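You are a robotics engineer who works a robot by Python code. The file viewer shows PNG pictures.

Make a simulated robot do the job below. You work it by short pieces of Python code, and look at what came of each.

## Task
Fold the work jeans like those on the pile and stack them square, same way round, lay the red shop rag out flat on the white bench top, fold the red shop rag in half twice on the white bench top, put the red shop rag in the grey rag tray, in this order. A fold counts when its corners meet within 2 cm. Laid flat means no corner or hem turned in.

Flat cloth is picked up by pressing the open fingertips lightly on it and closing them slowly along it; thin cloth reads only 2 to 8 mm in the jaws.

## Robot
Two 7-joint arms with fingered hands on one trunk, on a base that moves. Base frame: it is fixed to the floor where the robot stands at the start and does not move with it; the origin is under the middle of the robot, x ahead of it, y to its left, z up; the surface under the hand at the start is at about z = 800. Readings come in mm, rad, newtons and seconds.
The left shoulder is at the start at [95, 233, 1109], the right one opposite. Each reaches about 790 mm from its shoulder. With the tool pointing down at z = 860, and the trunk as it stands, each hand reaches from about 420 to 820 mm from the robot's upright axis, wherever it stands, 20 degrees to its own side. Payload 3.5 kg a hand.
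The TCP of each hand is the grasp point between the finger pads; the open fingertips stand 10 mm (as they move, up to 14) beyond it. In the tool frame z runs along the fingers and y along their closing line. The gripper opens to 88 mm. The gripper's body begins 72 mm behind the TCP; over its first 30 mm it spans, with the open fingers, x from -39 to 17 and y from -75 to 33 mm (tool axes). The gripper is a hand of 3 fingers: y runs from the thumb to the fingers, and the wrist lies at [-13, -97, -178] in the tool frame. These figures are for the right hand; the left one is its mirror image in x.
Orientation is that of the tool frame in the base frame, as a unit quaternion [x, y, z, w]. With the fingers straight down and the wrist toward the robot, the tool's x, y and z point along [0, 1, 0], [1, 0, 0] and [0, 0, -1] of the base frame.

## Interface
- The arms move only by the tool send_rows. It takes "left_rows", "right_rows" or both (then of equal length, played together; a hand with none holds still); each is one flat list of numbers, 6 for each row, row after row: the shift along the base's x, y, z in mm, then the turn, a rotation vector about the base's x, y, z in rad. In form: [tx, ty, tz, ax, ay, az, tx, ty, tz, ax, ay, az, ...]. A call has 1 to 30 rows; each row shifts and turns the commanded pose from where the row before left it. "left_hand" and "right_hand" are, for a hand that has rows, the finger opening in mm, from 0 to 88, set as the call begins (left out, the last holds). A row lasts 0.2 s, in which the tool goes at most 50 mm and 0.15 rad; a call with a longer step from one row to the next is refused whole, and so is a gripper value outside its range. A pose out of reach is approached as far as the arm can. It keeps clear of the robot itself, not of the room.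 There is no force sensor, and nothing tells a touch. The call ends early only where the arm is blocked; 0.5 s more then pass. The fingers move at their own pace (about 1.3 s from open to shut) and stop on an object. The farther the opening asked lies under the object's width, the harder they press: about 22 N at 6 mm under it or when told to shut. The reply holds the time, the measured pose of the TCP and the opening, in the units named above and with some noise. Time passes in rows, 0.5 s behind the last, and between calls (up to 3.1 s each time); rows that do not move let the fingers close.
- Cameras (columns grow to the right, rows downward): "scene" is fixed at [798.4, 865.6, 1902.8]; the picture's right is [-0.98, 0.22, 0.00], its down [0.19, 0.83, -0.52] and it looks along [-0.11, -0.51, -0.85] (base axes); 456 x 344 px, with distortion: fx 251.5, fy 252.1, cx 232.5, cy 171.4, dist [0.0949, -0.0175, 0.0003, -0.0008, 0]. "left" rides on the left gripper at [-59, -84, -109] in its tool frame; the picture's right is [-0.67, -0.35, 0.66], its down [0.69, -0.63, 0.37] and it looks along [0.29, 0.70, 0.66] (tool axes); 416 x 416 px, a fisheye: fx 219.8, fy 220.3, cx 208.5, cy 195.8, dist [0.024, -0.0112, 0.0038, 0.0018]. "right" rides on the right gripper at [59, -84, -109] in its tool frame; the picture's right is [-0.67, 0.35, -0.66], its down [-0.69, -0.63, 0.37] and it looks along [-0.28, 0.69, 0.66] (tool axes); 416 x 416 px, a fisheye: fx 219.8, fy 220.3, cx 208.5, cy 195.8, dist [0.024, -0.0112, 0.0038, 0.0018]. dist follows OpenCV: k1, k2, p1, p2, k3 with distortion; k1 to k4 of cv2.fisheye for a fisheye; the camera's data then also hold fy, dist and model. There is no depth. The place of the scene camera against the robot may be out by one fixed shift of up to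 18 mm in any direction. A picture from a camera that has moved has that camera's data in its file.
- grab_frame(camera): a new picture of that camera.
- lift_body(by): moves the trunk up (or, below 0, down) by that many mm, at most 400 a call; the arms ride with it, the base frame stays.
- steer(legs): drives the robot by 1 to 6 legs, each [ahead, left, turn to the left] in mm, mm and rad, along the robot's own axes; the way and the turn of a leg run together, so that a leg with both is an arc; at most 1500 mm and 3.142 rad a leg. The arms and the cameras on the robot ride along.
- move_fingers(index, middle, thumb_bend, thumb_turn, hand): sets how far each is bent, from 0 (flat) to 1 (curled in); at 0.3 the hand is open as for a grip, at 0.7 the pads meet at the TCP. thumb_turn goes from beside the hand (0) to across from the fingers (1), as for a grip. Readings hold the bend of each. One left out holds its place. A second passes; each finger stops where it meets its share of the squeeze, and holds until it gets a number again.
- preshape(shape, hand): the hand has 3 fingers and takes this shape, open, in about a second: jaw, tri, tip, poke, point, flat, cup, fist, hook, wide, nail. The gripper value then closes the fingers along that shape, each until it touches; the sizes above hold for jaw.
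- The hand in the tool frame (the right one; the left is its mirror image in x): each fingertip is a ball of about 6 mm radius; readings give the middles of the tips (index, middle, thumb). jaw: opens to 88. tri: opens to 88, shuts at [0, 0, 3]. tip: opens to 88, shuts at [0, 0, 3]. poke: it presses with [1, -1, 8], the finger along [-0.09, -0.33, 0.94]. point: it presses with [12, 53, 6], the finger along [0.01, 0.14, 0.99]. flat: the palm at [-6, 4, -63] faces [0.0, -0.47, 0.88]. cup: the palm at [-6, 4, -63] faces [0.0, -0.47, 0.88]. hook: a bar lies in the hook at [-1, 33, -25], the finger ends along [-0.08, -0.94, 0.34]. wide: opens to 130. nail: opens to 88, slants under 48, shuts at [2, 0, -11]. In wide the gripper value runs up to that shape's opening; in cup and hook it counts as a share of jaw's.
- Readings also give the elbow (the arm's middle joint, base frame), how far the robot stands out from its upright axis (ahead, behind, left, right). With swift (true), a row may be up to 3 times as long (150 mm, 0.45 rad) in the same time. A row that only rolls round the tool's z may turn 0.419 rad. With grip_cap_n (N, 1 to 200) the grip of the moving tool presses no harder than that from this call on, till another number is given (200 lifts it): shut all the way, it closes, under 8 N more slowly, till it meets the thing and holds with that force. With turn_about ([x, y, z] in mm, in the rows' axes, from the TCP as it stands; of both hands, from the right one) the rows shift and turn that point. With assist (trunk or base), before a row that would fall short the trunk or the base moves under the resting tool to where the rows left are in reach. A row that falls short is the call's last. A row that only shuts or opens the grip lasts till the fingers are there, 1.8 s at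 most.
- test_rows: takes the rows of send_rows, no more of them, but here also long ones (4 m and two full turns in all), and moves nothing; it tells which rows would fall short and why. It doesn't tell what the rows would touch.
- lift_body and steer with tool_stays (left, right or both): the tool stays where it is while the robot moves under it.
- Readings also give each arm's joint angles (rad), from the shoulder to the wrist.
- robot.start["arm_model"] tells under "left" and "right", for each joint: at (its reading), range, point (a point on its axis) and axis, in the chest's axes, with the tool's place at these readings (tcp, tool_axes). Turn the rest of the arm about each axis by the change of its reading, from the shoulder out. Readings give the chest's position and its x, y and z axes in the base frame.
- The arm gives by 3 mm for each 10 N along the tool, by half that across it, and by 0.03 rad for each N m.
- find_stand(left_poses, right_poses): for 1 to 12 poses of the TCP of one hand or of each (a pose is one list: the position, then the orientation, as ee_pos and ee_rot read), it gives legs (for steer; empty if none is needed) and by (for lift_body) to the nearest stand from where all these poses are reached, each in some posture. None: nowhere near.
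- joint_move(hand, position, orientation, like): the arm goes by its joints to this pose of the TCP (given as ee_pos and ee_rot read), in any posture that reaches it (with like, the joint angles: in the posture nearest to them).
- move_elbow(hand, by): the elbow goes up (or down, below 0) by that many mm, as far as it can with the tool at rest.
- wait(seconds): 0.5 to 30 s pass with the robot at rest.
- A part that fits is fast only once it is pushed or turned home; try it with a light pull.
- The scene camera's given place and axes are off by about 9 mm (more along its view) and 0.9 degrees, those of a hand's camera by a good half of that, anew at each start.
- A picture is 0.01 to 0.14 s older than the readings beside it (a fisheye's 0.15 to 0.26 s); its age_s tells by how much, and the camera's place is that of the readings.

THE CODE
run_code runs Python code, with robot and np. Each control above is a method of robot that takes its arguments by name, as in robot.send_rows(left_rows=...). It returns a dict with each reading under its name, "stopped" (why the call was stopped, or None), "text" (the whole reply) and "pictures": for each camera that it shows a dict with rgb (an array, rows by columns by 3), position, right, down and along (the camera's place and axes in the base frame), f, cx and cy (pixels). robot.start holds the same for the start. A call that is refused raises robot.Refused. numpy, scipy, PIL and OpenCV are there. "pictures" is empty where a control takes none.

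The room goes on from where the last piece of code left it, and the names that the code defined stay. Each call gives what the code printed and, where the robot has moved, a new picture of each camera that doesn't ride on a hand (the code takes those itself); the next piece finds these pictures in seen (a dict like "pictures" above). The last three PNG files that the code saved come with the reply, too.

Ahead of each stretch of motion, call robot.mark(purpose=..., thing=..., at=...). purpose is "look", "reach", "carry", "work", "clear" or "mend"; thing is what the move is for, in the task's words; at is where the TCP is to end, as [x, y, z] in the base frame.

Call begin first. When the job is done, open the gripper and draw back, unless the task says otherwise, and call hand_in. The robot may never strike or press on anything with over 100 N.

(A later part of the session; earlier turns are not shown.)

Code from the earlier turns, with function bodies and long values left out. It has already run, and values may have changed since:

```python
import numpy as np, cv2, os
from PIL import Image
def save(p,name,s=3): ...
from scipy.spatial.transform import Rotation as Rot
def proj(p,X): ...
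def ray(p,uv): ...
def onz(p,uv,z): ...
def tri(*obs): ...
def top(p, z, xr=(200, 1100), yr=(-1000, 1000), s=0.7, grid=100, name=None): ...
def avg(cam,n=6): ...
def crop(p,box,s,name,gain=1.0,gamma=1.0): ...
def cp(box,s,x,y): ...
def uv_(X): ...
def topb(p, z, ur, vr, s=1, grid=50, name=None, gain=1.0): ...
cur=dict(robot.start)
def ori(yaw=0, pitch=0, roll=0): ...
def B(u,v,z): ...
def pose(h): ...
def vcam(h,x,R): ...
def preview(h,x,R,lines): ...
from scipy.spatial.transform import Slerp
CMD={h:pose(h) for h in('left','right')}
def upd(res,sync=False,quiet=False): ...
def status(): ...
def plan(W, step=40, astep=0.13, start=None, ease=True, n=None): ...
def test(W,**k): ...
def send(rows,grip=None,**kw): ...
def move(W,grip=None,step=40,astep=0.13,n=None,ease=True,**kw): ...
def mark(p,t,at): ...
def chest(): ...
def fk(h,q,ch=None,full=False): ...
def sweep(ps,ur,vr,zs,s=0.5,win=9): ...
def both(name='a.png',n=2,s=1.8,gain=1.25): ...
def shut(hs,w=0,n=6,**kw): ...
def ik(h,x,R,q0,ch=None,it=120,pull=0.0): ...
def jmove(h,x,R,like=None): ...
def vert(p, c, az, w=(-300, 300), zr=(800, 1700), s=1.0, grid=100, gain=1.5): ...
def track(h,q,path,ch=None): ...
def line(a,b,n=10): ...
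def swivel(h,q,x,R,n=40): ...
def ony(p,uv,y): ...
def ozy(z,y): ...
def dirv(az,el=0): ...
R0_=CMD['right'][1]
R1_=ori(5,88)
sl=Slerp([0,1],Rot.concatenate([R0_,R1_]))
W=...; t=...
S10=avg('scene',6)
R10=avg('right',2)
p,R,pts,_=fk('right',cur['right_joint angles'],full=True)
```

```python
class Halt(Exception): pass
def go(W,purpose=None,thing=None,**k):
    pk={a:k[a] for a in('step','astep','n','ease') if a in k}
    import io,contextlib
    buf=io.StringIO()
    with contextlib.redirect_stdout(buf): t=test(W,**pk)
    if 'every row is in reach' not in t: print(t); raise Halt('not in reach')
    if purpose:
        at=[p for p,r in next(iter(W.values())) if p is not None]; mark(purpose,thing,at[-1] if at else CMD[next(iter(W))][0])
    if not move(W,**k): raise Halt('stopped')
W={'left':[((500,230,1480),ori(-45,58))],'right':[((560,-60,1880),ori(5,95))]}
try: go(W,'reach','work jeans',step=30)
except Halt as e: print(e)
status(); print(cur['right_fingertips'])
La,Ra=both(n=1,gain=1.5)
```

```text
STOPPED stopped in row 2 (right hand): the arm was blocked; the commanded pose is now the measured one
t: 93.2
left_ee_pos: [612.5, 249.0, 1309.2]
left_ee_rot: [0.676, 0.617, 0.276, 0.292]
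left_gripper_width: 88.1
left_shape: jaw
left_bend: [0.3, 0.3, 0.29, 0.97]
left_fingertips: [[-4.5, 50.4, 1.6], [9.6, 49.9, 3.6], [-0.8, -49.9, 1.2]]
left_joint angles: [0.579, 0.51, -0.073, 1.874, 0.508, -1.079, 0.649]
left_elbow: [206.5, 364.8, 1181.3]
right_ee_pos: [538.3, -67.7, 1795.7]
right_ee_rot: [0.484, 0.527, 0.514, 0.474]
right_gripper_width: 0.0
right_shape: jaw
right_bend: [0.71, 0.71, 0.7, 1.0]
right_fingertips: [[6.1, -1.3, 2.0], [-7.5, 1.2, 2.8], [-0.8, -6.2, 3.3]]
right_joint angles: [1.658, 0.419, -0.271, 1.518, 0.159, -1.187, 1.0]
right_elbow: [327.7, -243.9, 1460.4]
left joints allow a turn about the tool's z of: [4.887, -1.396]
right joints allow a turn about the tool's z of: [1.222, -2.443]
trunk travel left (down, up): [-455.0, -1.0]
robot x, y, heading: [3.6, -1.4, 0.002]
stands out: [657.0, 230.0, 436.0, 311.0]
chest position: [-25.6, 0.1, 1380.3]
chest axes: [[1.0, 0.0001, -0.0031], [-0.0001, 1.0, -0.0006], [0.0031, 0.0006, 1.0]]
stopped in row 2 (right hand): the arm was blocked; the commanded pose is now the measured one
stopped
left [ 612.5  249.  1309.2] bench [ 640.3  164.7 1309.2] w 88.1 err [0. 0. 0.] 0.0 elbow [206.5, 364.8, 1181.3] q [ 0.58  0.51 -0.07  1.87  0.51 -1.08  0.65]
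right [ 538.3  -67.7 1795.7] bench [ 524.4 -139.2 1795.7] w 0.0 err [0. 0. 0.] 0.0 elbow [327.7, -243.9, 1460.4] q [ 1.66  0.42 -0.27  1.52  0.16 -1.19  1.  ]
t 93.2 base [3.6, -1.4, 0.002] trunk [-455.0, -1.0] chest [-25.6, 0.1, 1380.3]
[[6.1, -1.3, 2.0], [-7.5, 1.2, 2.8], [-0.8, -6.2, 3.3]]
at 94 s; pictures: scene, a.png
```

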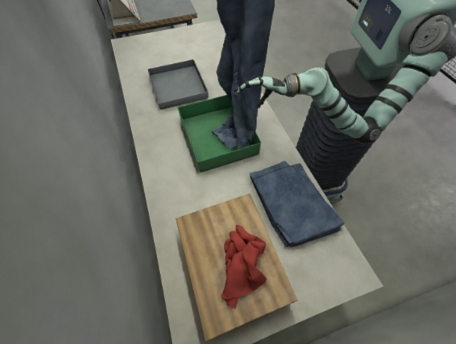

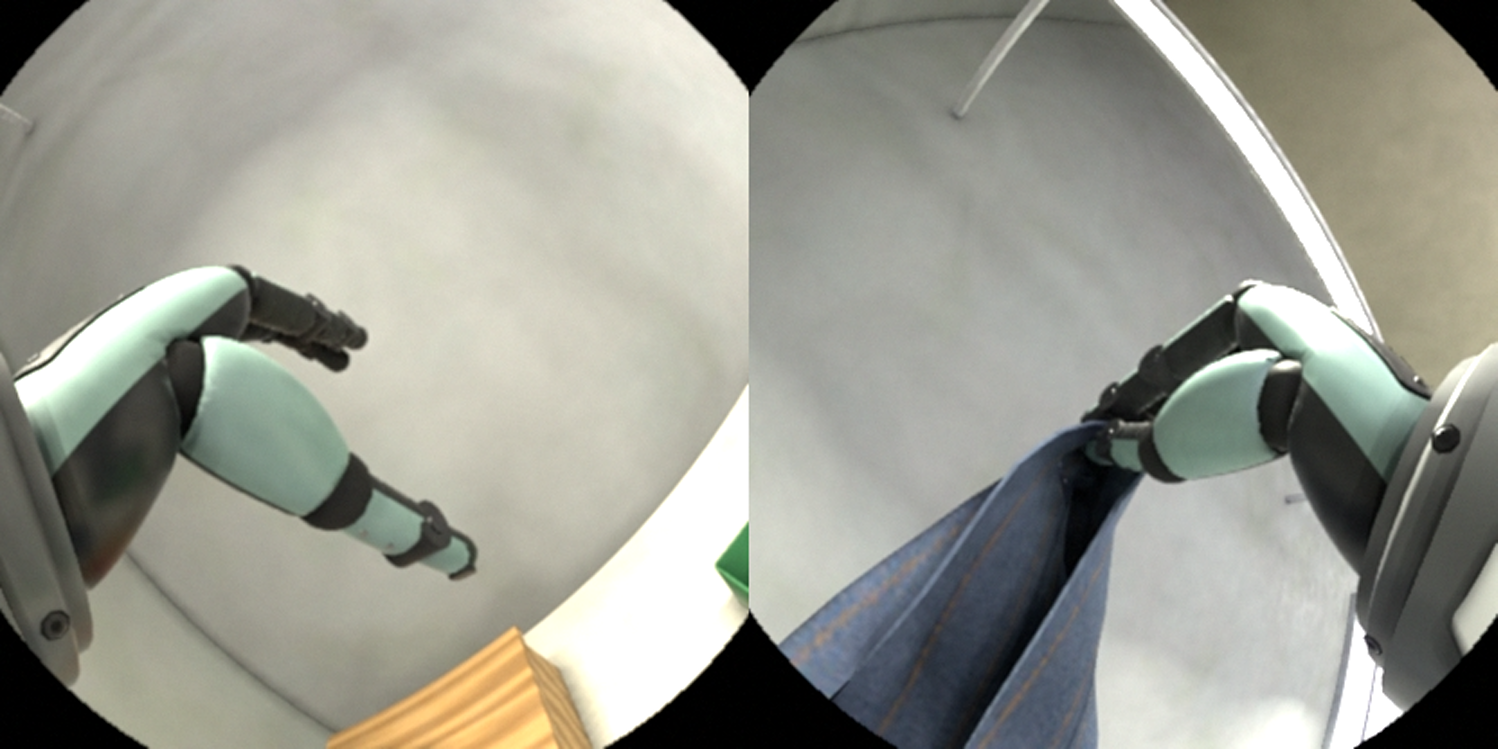

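```python
ok=send({'right':np.zeros((3,6))},{'right':0},grip_cap_n=15)
print(ok,cur['right_fingertips'],cur['right_bend'],cur['right_gripper_width'])
R10=avg('right',1);crop(R10,(0,130,300,416),3,'b.png',1.5)
```

```text
True [[6.5, -1.5, 3.2], [-7.4, 0.6, 2.7], [-0.4, -7.5, 3.1]] [0.71, 0.71, 0.7, 1.0] 0.0
at 98 s; pictures: scene, b.png
```

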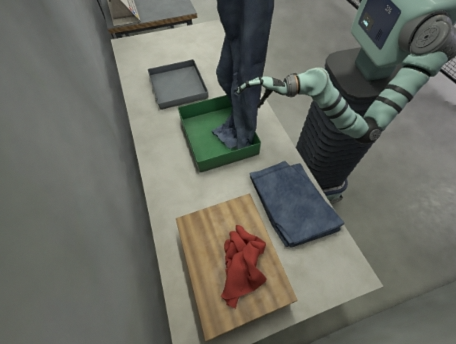

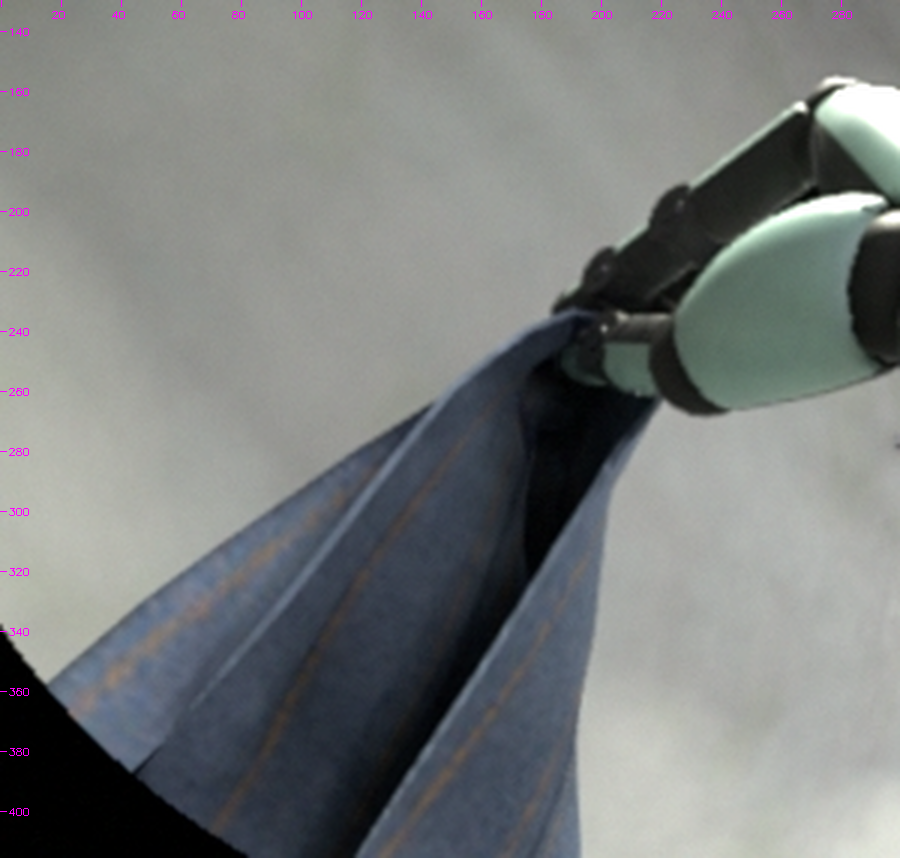

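```python
W={'left':[((470,200,1400),ori(-45,60))]}
try: go(W,'reach','work jeans',step=30)
except Halt as e: print(e)
status(); print(cur['right_fingertips'])
L11=avg('left',3);R11=avg('right',1);S11=avg('scene',4)
crop(L11,(0,0,416,416),2.4,'a.png',1.7)
Image.fromarray(np.hstack([vert(L11,(530,-70),-60,zr=(800,1850),gain=1.9,s=0.95),vert(S11,(530,-70),-106,zr=(800,1850),gain=2.4,s=0.95)])).save('b.png')
```

```text
left [ 469.6  197.5 1401.3] bench [ 491.8  132.8 1401.3] w 88.1 err [-0.4 -2.5  1.3] 0.004 elbow [134.6, 483.1, 1247.3] q [ 0.4   1.    0.    2.14  1.6  -0.57  0.04]
right [ 538.3  -66.8 1795.4] bench [ 524.5 -138.3 1795.4] w 0.0 err [ 0.   0.9 -0.3] 0.004 elbow [325.6, -243.5, 1460.1] q [ 1.66  0.42 -0.27  1.52  0.15 -1.18  1.  ]
t 103.4 base [3.6, -1.4, 0.002] trunk [-455.0, -1.0] chest [-26.6, 1.5, 1380.1]
[[5.4, -0.6, 3.0], [-7.4, 0.6, 2.7], [-2.8, -6.7, 3.0]]
at 105 s; pictures: scene, a.png, b.png
```

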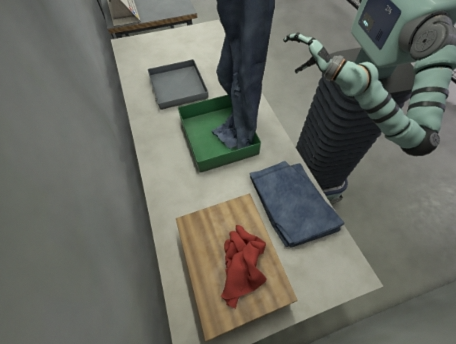

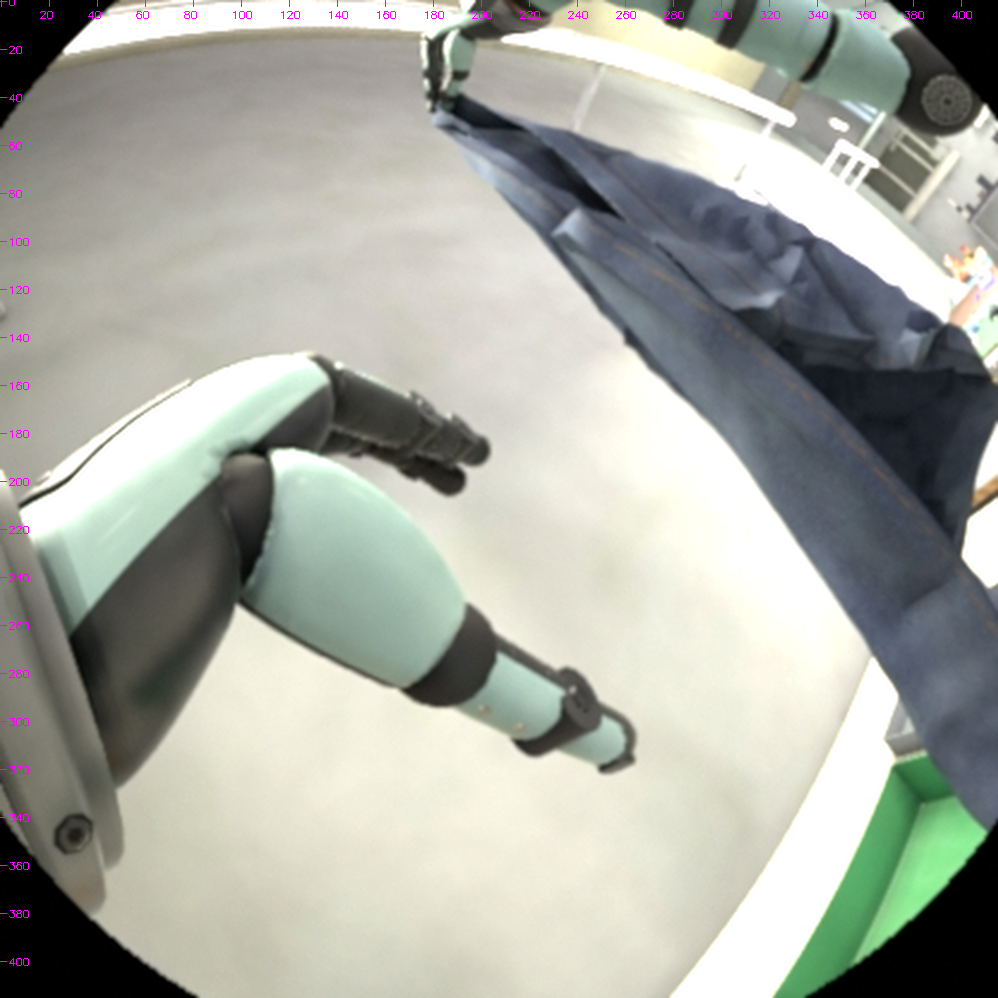

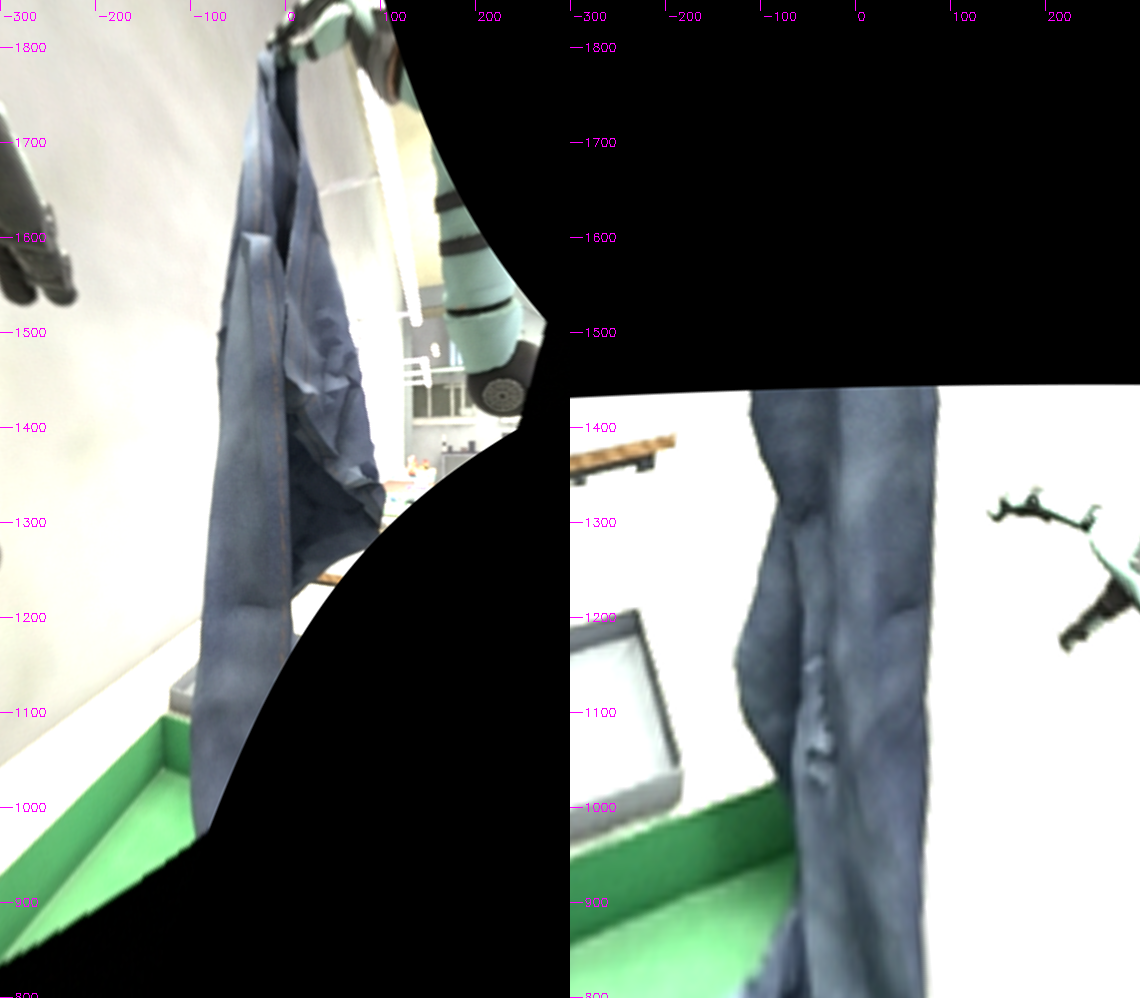

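```python
L11=avg('left',8);R11=avg('right',1)
crop(L11,(170,10,416,200),5.5,'a.png',2.3,0.9);crop(R11,(0,130,300,416),3,'b.png',1.5)
```

```text
at 106 s; pictures: a.png, b.png
```

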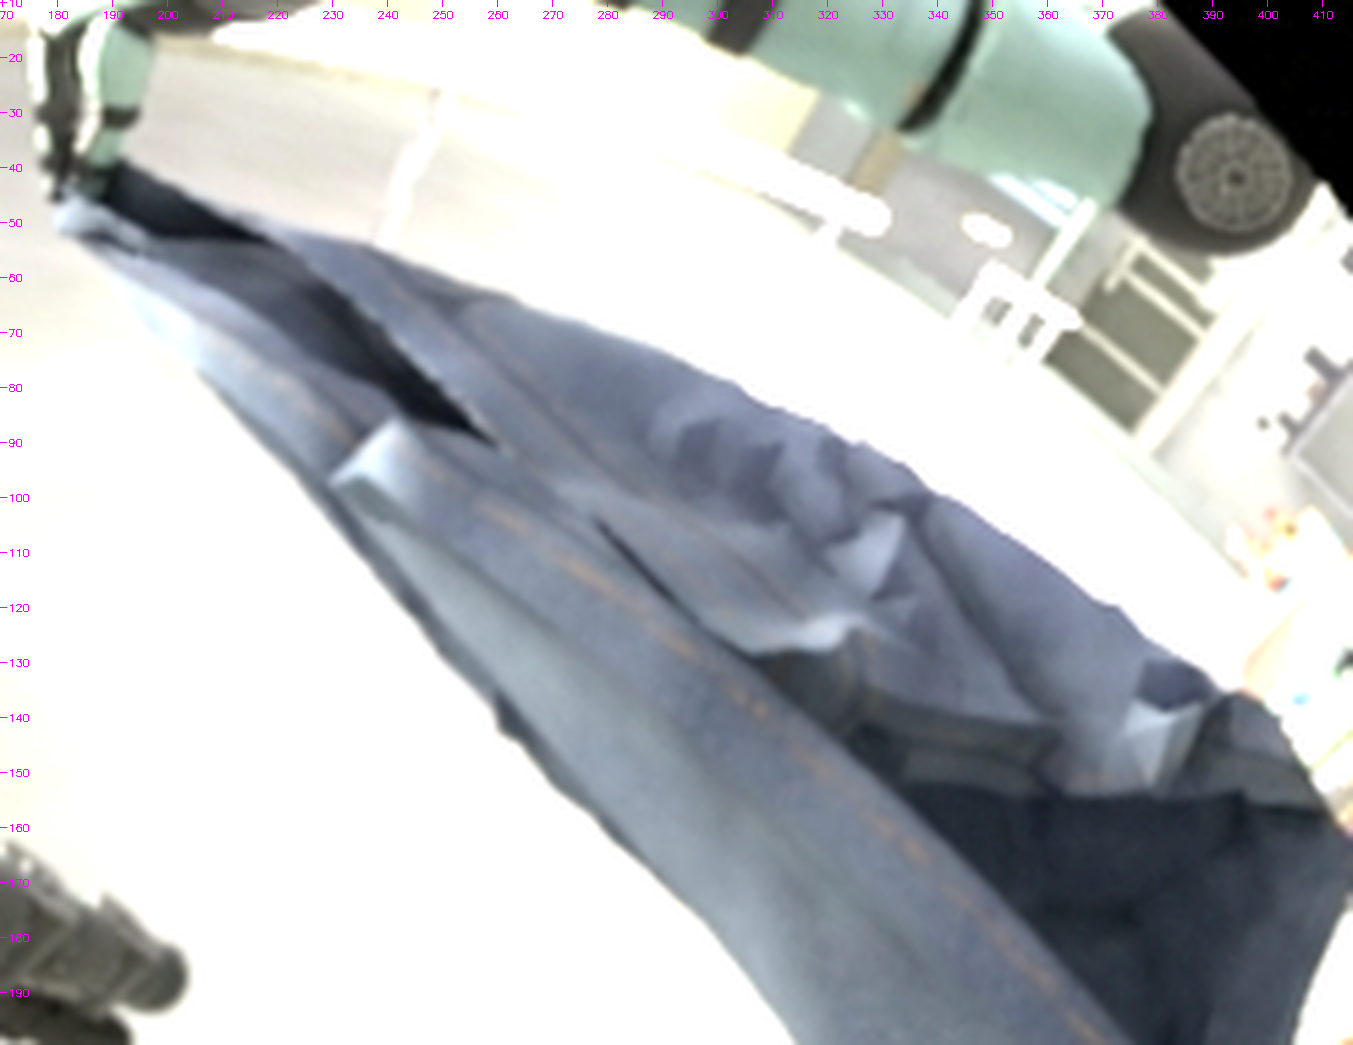

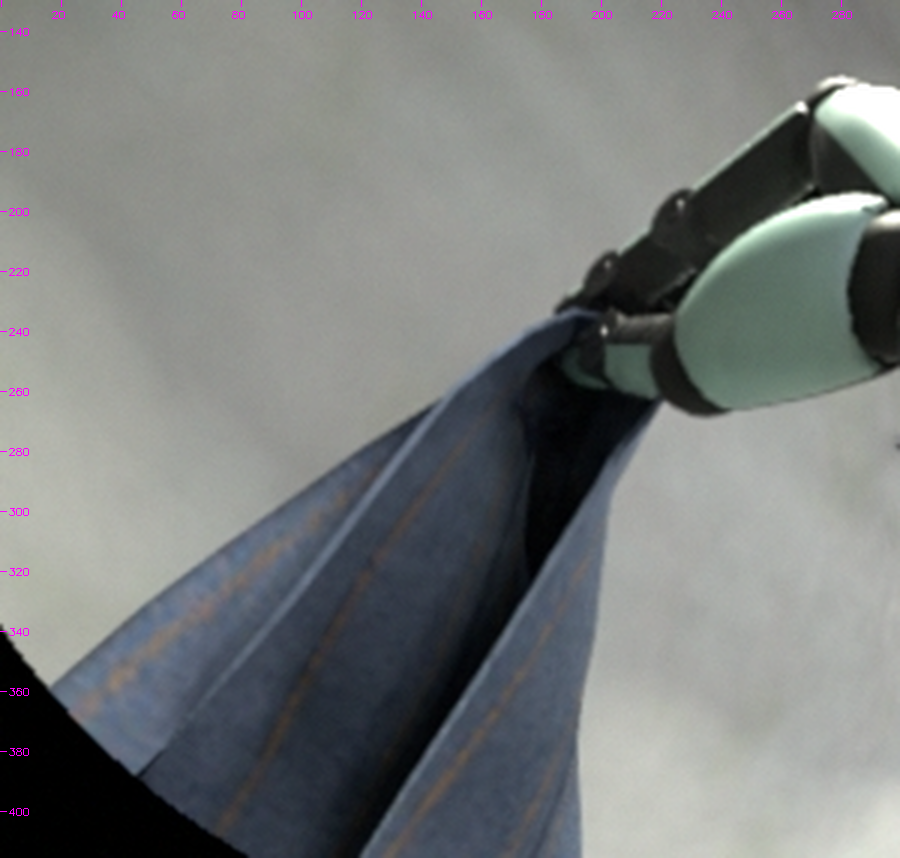

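```python
print(L11['position'],[(L11['position']+ray(L11,(315,133))*d).round() for d in(280,320,360,400)])
ln=[[(530,-60,1790),(500,-40,1430),(440,-120,1320)]]
C=[((430,40,1420),ori(-35,72)),((420,20,1420),ori(-25,70))]
Image.fromarray(np.hstack([preview('left',*c,ln) for c in C])).save('a.png')
for c in C: test({'left':[c]})
```

```text
[ 330.8  253.  1383.8] [array([ 472.,   14., 1423.]), array([ 492.,  -20., 1429.]), array([ 512.,  -54., 1434.]), array([ 532.,  -88., 1440.])]
6 rows: every row is in reach
left fingertips at the last pose, as now bent (base frame): [[441.0, 24.0, 1467.0], [450.0, 35.0, 1467.0], [417.0, 46.0, 1372.0]]
6 rows: every row is in reach
left fingertips at the last pose, as now bent (base frame): [[435.0, 6.0, 1467.0], [441.0, 18.0, 1466.0], [405.0, 24.0, 1373.0]]
at 106 s; pictures: scene, a.png
```

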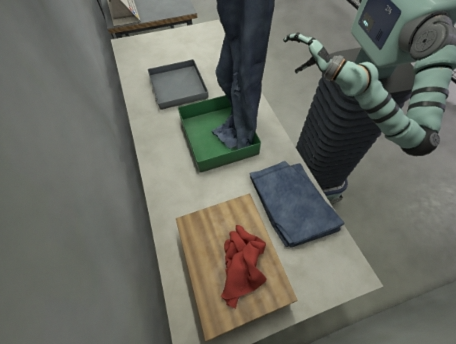

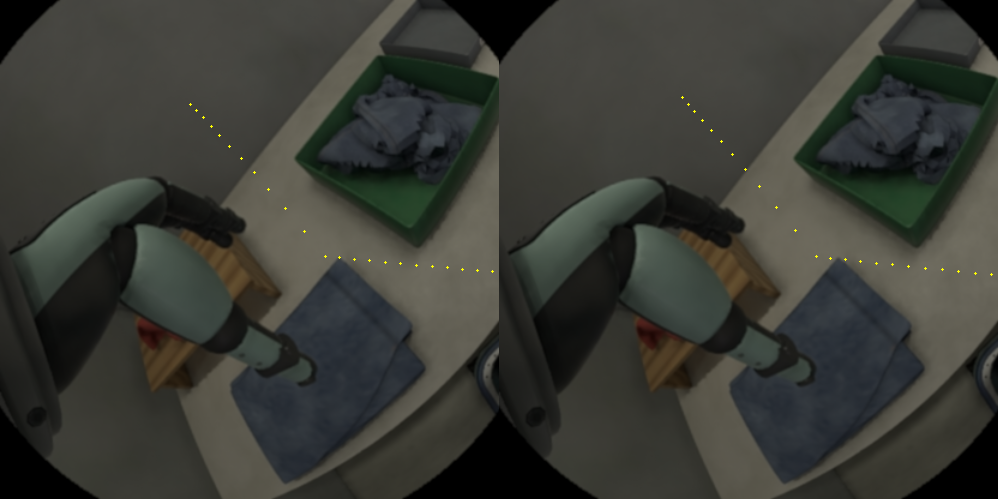

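```python
W={'left':[((410,30,1425),ori(-28,70))]}
try: go(W,'reach','work jeans',step=35)
except Halt as e: print(e)
status(); print(cur['right_fingertips'])
L12=avg('left',6)
crop(L12,(140,30,416,380),3.3,'a.png',2.2,0.9)
Image.fromarray(np.hstack([vert(L11,(500,-40),-60,zr=(1150,1850),w=(-200,200),gain=2.3,s=1.5),vert(L12,(500,-40),-20,zr=(1150,1850),w=(-200,200),gain=2.3,s=1.5)])).save('b.png')
```

```text
left [ 409.    26.6 1425.4] bench [ 408.9  -28.4 1425.4] w 88.1 err [-1.  -3.4  0.4] 0.002 elbow [206.8, 273.8, 1148.5] q [ 0.58  0.22 -0.43  2.5   0.26 -1.26  0.83]
right [ 537.7  -68.6 1795.2] bench [ 523.7 -140.  1795.2] w 0.0 err [-0.6 -0.9 -0.5] 0.003 elbow [325.6, -243.5, 1460.1] q [ 1.66  0.42 -0.27  1.52  0.15 -1.19  1.  ]
t 108.3 base [3.6, -1.4, 0.002] trunk [-455.0, -1.0] chest [-26.0, 0.1, 1381.1]
[[5.4, -0.6, 3.0], [-7.4, 0.6, 2.7], [-2.8, -6.7, 3.0]]
at 109 s; pictures: scene, a.png, b.png
```

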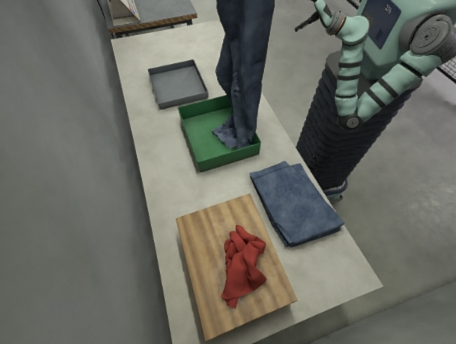

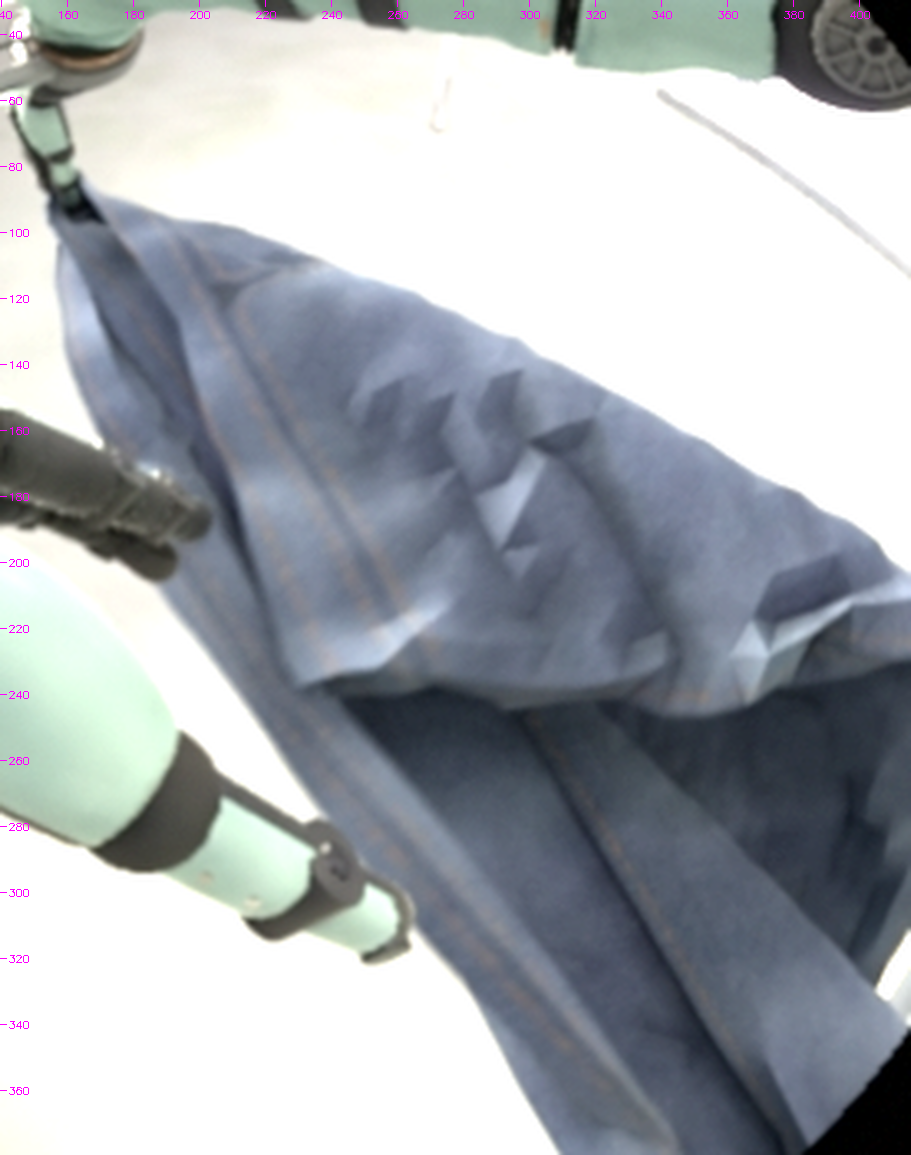

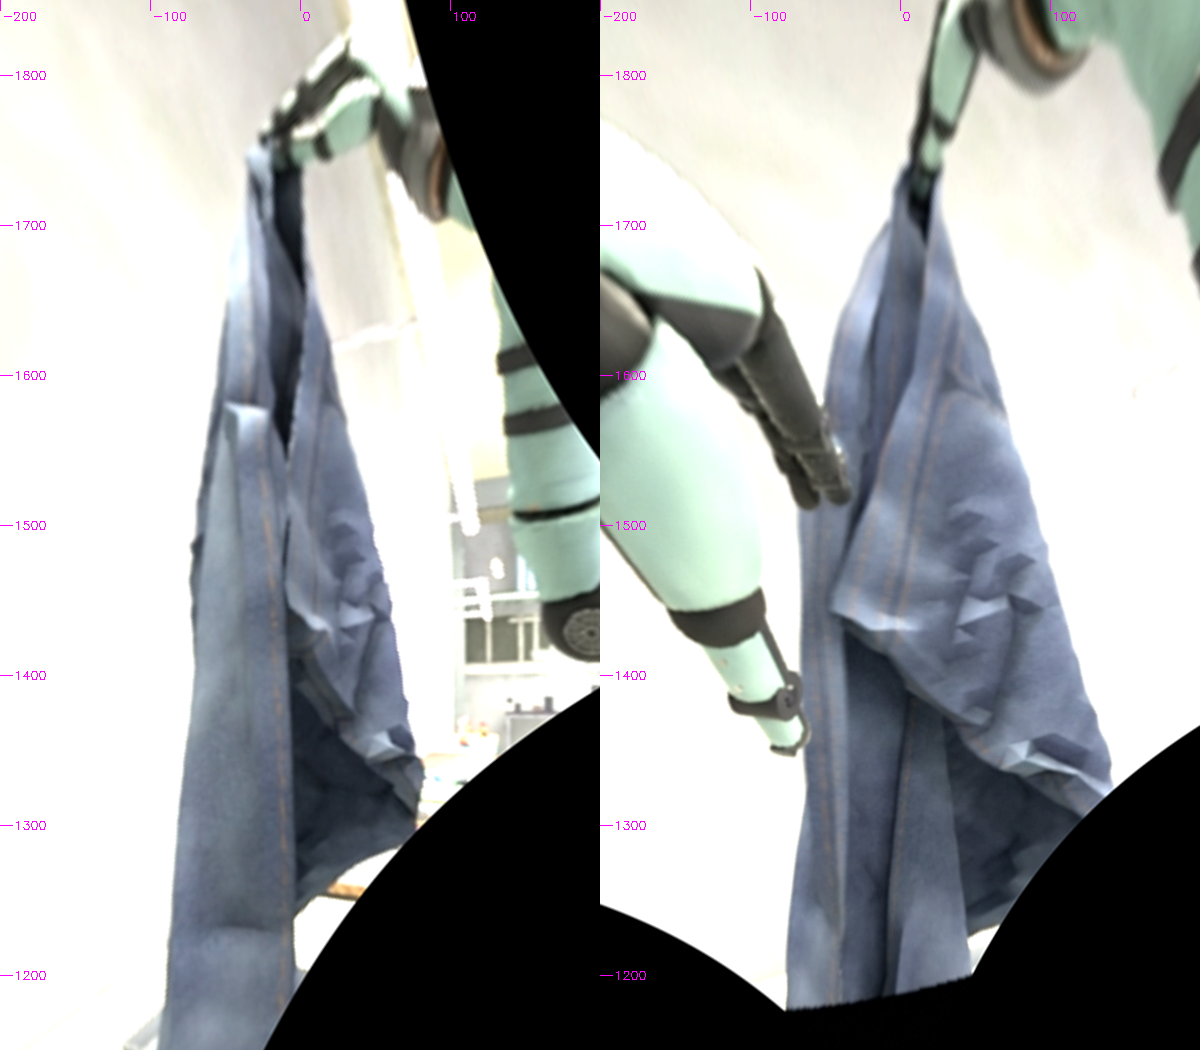

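```python
for nm,a,b in[('corner',(306,128),(229.5,237)),('corner2',(298,123),(226,226)),('ledge r',(320,127),(254,231)),('ledge top',(326,122),(275,212)),('dimple',(333,103),(305,167)),('hip',(373,142),(360,228)),('seamhip',(360,150),(338,240)),('grip',(186,45),(161,92))]:
    print(nm,tri((L11,a),(L12,b)))
def epi(pa,a,pb,curve):
    c=np.array(curve,float);c=np.concatenate([np.linspace(u,v,25) for u,v in zip(c[:-1],c[1:])])
    rs=[tri((pa,a),(pb,b)) for b in c];i=int(np.argmin([r[1][0] for r in rs]));return c[i].round(1),rs[i]
for a in[(272,113),(300,133),(325,153)]: print('leg1 seam',epi(L11,a,L12,[(195,200),(215,226),(245,267),(275,307),(320,352)]))
for a in[(278,103),(290,116),(260,90)]: print('band edge',epi(L11,a,L12,[(196,148),(205,170),(213,190),(222,215),(229,237)]))
for a in[(328,144),(345,147)]: print('under',[(L11['position']+ray(L11,a)*d).round().tolist() for d in(340,370,400)])
```

```text
corner (array([ 478.8,    8.7, 1436.1]), [0.8, 0.8])
corner2 (array([ 484.3,    4. , 1449.4]), [0.9, 0.9])
ledge r (array([ 476.2,  -14.1, 1426.1]), [1.0, 1.0])
ledge top (array([ 480. ,  -45.5, 1429. ]), [0.5, 0.5])
dimple (array([ 475.2, -109.1, 1447.8]), [0.8, 0.8])
hip (array([ 474.8, -107. , 1356.1]), [1.8, 1.8])
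seamhip (array([ 493. ,  -86.6, 1363. ]), [2.1, 2.1])
grip (array([ 538.1,  -65.8, 1783.6]), [1.4, 1.4])
leg1 seam (array([200.8, 207.6]), (array([ 493.8,   12.8, 1486. ]), [0.3, 0.3]))
leg1 seam (array([225. , 239.7]), (array([ 487.9,   12.9, 1438.3]), [0.3, 0.3]))
leg1 seam (array([247.5, 270.3]), (array([ 482.8,   13.7, 1398.1]), [0.1, 0.1]))
band edge (array([213., 190.]), (array([ 489.2,  -10.1, 1494.2]), [0.1, 0.1]))
band edge (array([220.9, 211.9]), (array([ 4.8760e+02, -1.4000e+00,  1.4662e+03]), [0.2, 0.2]))
band edge (array([203.1, 165.4]), (array([ 498.3,  -22. , 1535.9]), [0.0, 0.0]))
under [[502.0, -40.0, 1407.0], [517.0, -66.0, 1409.0], [532.0, -92.0, 1411.0]]
under [[489.0, -48.0, 1386.0], [503.0, -74.0, 1386.0], [517.0, -101.0, 1386.0]]
at 109 s; pictures: none, as the robot has not moved
```

```python
Rg=ori(-18,122);gp=np.array([497,-17,1429.]);zt=Rg.apply([0,0,1])
W={'left':[(gp-55*zt,Rg)]}
test({'left':[(gp-55*zt,Rg),(gp,Rg)]})
try:
    go(W,'reach','work jeans',grip={'left':66},step=25)
    go({'left':[(gp,Rg)]},step=16)
except Halt as e: print(e)
status(); print(cur['right_fingertips'])
L13=avg('left',1)
crop(L13,(140,100,416,416),3.3,'a.png',2.2,0.9)
```

```text
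10 rows: every row is in reach
left fingertips at the last pose, as now bent (base frame): [[471.0, -16.0, 1473.0], [477.0, -2.0, 1473.0], [522.0, -28.0, 1387.0]]
left [ 496.   -19.  1429.4] bench [ 489.   -85.3 1429.4] w 66.0 err [-1.  -2.   0.4] 0.006 elbow [247.0, 250.0, 1180.3] q [ 0.77  0.21 -0.75  1.58 -1.83 -1.15  2.6 ]
right [ 538.1  -68.6 1795. ] bench [ 524.1 -140.1 1795. ] w 0.0 err [-0.2 -0.9 -0.7] 0.004 elbow [325.6, -243.5, 1460.1] q [ 1.66  0.42 -0.27  1.52  0.16 -1.19  1.  ]
t 117.5 base [3.6, -1.4, 0.002] trunk [-455.0, -1.0] chest [-25.7, -1.1, 1380.2]
[[4.8, -0.6, 2.1], [-7.3, -0.9, 4.7], [-2.8, -6.7, 3.0]]
at 118 s; pictures: scene, a.png
```

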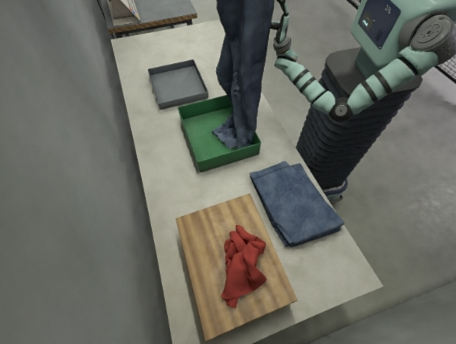

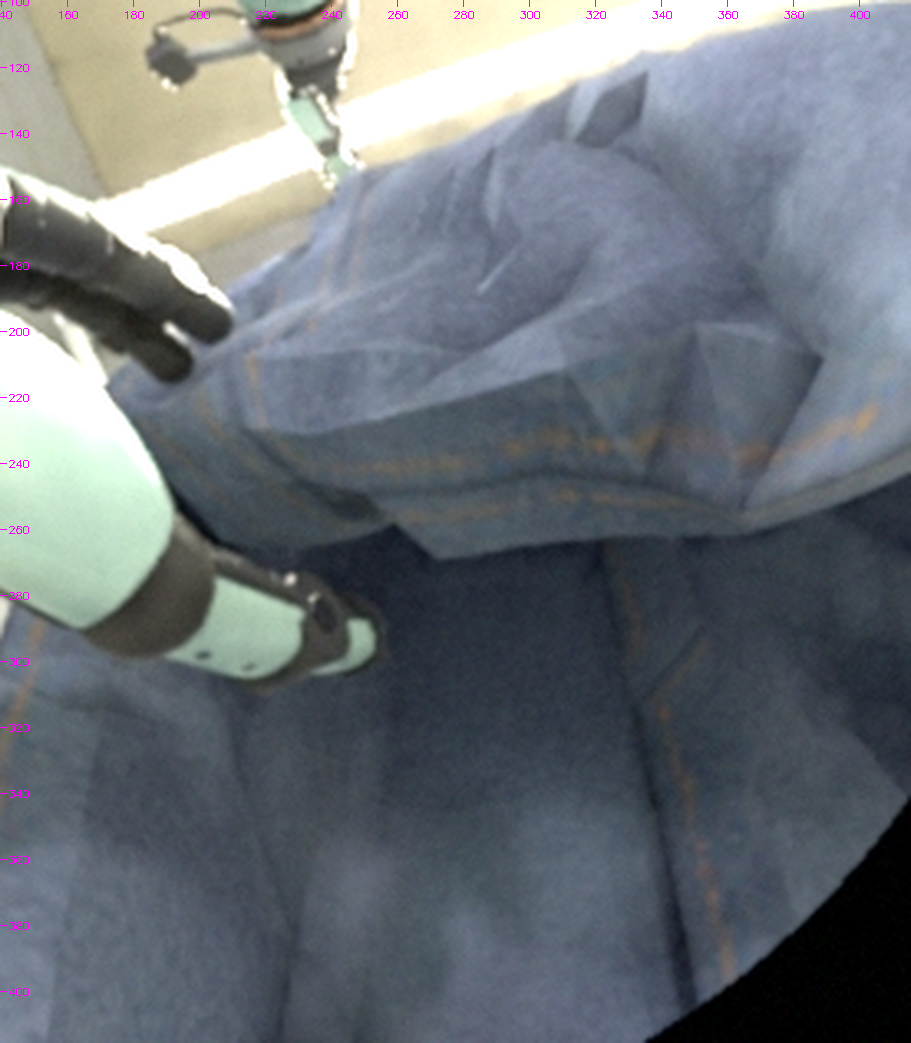

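```python
ok=send({'left':np.zeros((6,6))},{'left':0},grip_cap_n=15)
status();print(ok,cur['left_fingertips'],cur['left_bend'],cur['right_fingertips'])
L13=avg('left',1)
crop(L13,(140,100,416,416),3.3,'a.png',2.2,0.9)
```

```text
left [ 495.8  -18.9 1429.8] bench [ 488.8  -85.2 1429.8] w 0.0 err [-1.2 -1.9  0.8] 0.005 elbow [247.0, 250.0, 1180.3] q [ 0.77  0.21 -0.75  1.58 -1.83 -1.15  2.6 ]
right [ 537.9  -68.4 1794.9] bench [ 523.9 -139.9 1794.9] w 0.0 err [-0.4 -0.7 -0.8] 0.006 elbow [325.6, -243.5, 1460.1] q [ 1.66  0.42 -0.27  1.52  0.15 -1.19  1.  ]
t 120.6 base [3.6, -1.4, 0.002] trunk [-455.0, -1.0] chest [-25.9, -1.0, 1380.2]
True [[-4.0, 1.7, 3.3], [9.6, 1.9, 4.5], [-0.4, -11.1, 3.0]] [0.7, 0.7, 0.7, 1.0] [[4.8, -0.6, 2.1], [-7.3, -0.9, 4.7], [-2.8, -6.7, 3.0]]
at 121 s; pictures: scene, a.png
```

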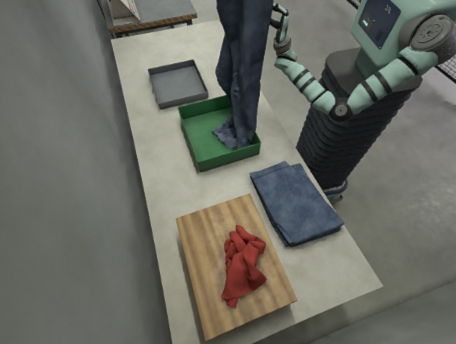

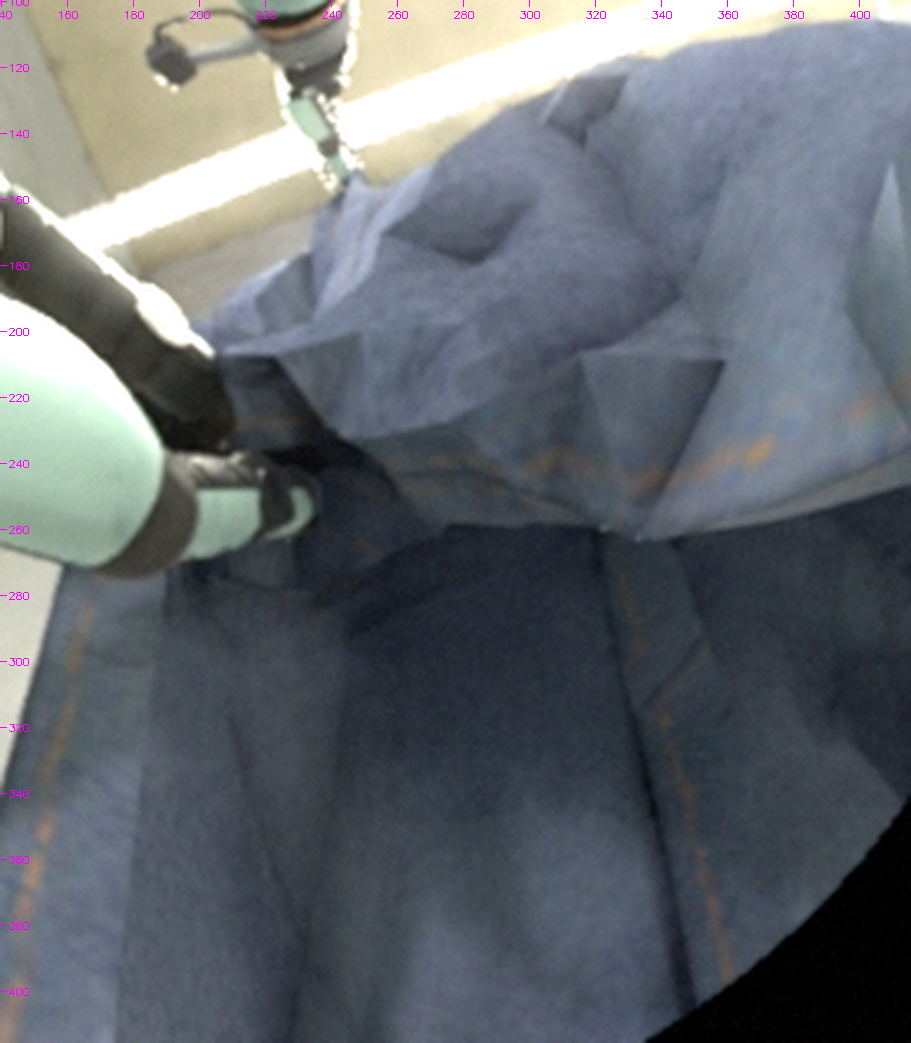

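```python
def show(h,W):
    q=np.array(cur[h+'_joint angles']);p=CMD[h]
    for w in W[h]:
        w=(p[0] if w[0] is None else np.array(w[0],float),p[1] if w[1] is None else w[1])
        q,e,a=track(h,q,line(p,w));p=w;print(h,np.round(w[0]),q.round(2),round(e),round(a,2))
Rw=[(530,-90,1820),(510,-130,1870),(475,-165,1925),(440,-180,1965)]
dirs=[dirv(140,-66),dirv(112,-42),dirv(98,-18),dirv(90,0)]
Lw=[np.array(r)+358*d for r,d in zip(Rw,dirs)]
W={'right':list(zip(Rw,[ori(3,90,5),ori(0,94,15),ori(-3,98,25),ori(-5,100,30)])),
   'left':list(zip(Lw,[ori(-22,112,5),ori(-28,102,12),ori(-32,100,20),ori(-35,102,25)]))}
show('left',W);show('right',W);t=test(W,step=30)
```

```text
left [ 418.    4. 1493.] [ 0.65  0.29 -0.63  2.14 -1.37 -0.64  1.81] 0 0.0
left [ 410.  117. 1630.] [ 0.93  0.95 -0.28  2.31 -0.14 -0.64  1.46] 0 0.0
left [ 428.  172. 1814.] [ 1.58  1.34 -0.59  1.73  0.19 -0.11  1.38] 0 0.0
left [ 440.  178. 1965.] [ 2.28  1.12 -1.2   0.89  0.04  0.48  1.41] 0 0.0
right [ 530.  -90. 1820.] [ 1.7   0.41 -0.23  1.47  0.1  -1.21  1.06] 0 0.0
right [ 510. -130. 1870.] [ 1.79  0.4  -0.16  1.39 -0.03 -1.25  1.17] 0 0.0
right [ 475. -165. 1925.] [ 1.94  0.39 -0.11  1.26 -0.16 -1.31  1.3 ] 0 0.0
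right [ 440. -180. 1965.] [ 2.07  0.39 -0.09  1.14 -0.23 -1.36  1.36] 0 0.0
22 rows: every row is in reach
left fingertips at the last pose, as now bent (base frame): [[439.0, 170.0, 1966.0], [445.0, 177.0, 1971.0], [445.0, 176.0, 1957.0]]
right fingertips at the last pose, as now bent (base frame): [[441.0, -175.0, 1967.0], [442.0, -186.0, 1963.0], [443.0, -178.0, 1959.0]]
at 123 s; pictures: scene
```

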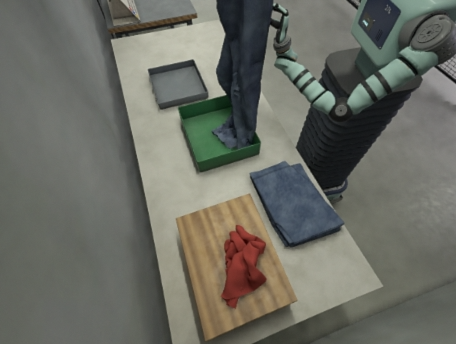

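```python
Lw=[np.array(r)+355*d for r,d in zip(Rw,dirs)]
W={'right':list(zip(Rw,[ori(3,90,5),ori(0,94,15),ori(-3,98,25),ori(-5,100,30)])),
   'left':list(zip(Lw,[ori(-20,108,0),ori(-18,98,8),ori(-12,95,15),ori(-6,100,22)]))}
show('left',W)
try: go(W,'carry','work jeans',step=30)
except Halt as e: print(e)
status();print(cur['left_fingertips'],cur['right_fingertips'])
La,Ra=both(n=1,gain=1.6);S=avg('scene',1);crop(S,(170,0,350,190),5,'b.png',2.0)
```

```text
left [ 419.    3. 1496.] [ 0.62  0.19 -0.61  2.17 -1.18 -0.68  1.58] 0 0.0
left [ 411.  115. 1632.] [ 0.99  0.71 -0.22  2.38  0.16 -1.03  1.11] 0 0.0
left [ 428.  169. 1815.] [ 1.55  1.04 -0.27  1.88  0.72 -0.96  0.86] 0 0.0
left [ 440.  175. 1965.] [ 2.06  0.96 -0.53  1.21  0.98 -0.68  0.28] 0 0.0
STOPPED stopped in row 6 (right hand): the arm was blocked; the commanded pose is now the measured one
t: 124.1
left_ee_pos: [416.7, 7.1, 1507.6]
left_ee_rot: [0.489, 0.339, 0.464, 0.656]
left_gripper_width: 0.0
left_shape: jaw
left_bend: [0.7, 0.71, 0.7, 1.0]
left_fingertips: [[-5.0, 1.6, 2.7], [6.0, 1.9, 3.8], [-1.3, -10.1, 4.0]]
left_joint angles: [0.663, 0.216, -0.609, 2.22, -1.019, -0.735, 1.466]
left_elbow: [224.8, 261.9, 1162.9]
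right_ee_pos: [527.8, -94.2, 1824.6]
right_ee_rot: [0.512, 0.483, 0.539, 0.463]
right_gripper_width: 0.0
right_shape: jaw
right_bend: [0.71, 0.71, 0.7, 1.0]
right_fingertips: [[4.8, -0.6, 2.1], [-7.3, -0.9, 4.7], [-2.8, -6.7, 3.0]]
right_joint angles: [1.696, 0.408, -0.211, 1.489, 0.094, -1.223, 1.058]
right_elbow: [324.9, -237.0, 1473.8]
left joints allow a turn about the tool's z of: [4.014, -0.524]
right joints allow a turn about the tool's z of: [1.047, -2.443]
trunk travel left (down, up): [-456.0, -1.0]
robot x, y, heading: [3.6, -1.3, 0.002]
stands out: [542.0, 230.0, 339.0, 308.0]
chest position: [-25.3, -1.4, 1381.2]
chest axes: [[1.0, 0.0001, -0.0032], [-0.0001, 1.0, 0.0001], [0.0032, -0.0001, 1.0]]
stopped in row 6 (right hand): the arm was blocked; the commanded pose is now the measured one
stopped
left [ 416.7    7.1 1507.6] bench [ 413.9  -48.8 1507.6] w 0.0 err [0. 0. 0.] 0.0 elbow [224.8, 261.9, 1162.9] q [ 0.66  0.22 -0.61  2.22 -1.02 -0.74  1.47]
right [ 527.8  -94.2 1824.6] bench [ 510.4 -164.1 1824.6] w 0.0 err [0. 0. 0.] 0.0 elbow [324.9, -237.0, 1473.8] q [ 1.7   0.41 -0.21  1.49  0.09 -1.22  1.06]
t 124.1 base [3.6, -1.3, 0.002] trunk [-456.0, -1.0] chest [-25.3, -1.4, 1381.2]
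[[-5.0, 1.6, 2.7], [6.0, 1.9, 3.8], [-1.3, -10.1, 4.0]] [[4.8, -0.6, 2.1], [-7.3, -0.9, 4.7], [-2.8, -6.7, 3.0]]
at 126 s; pictures: scene, a.png, b.png
```

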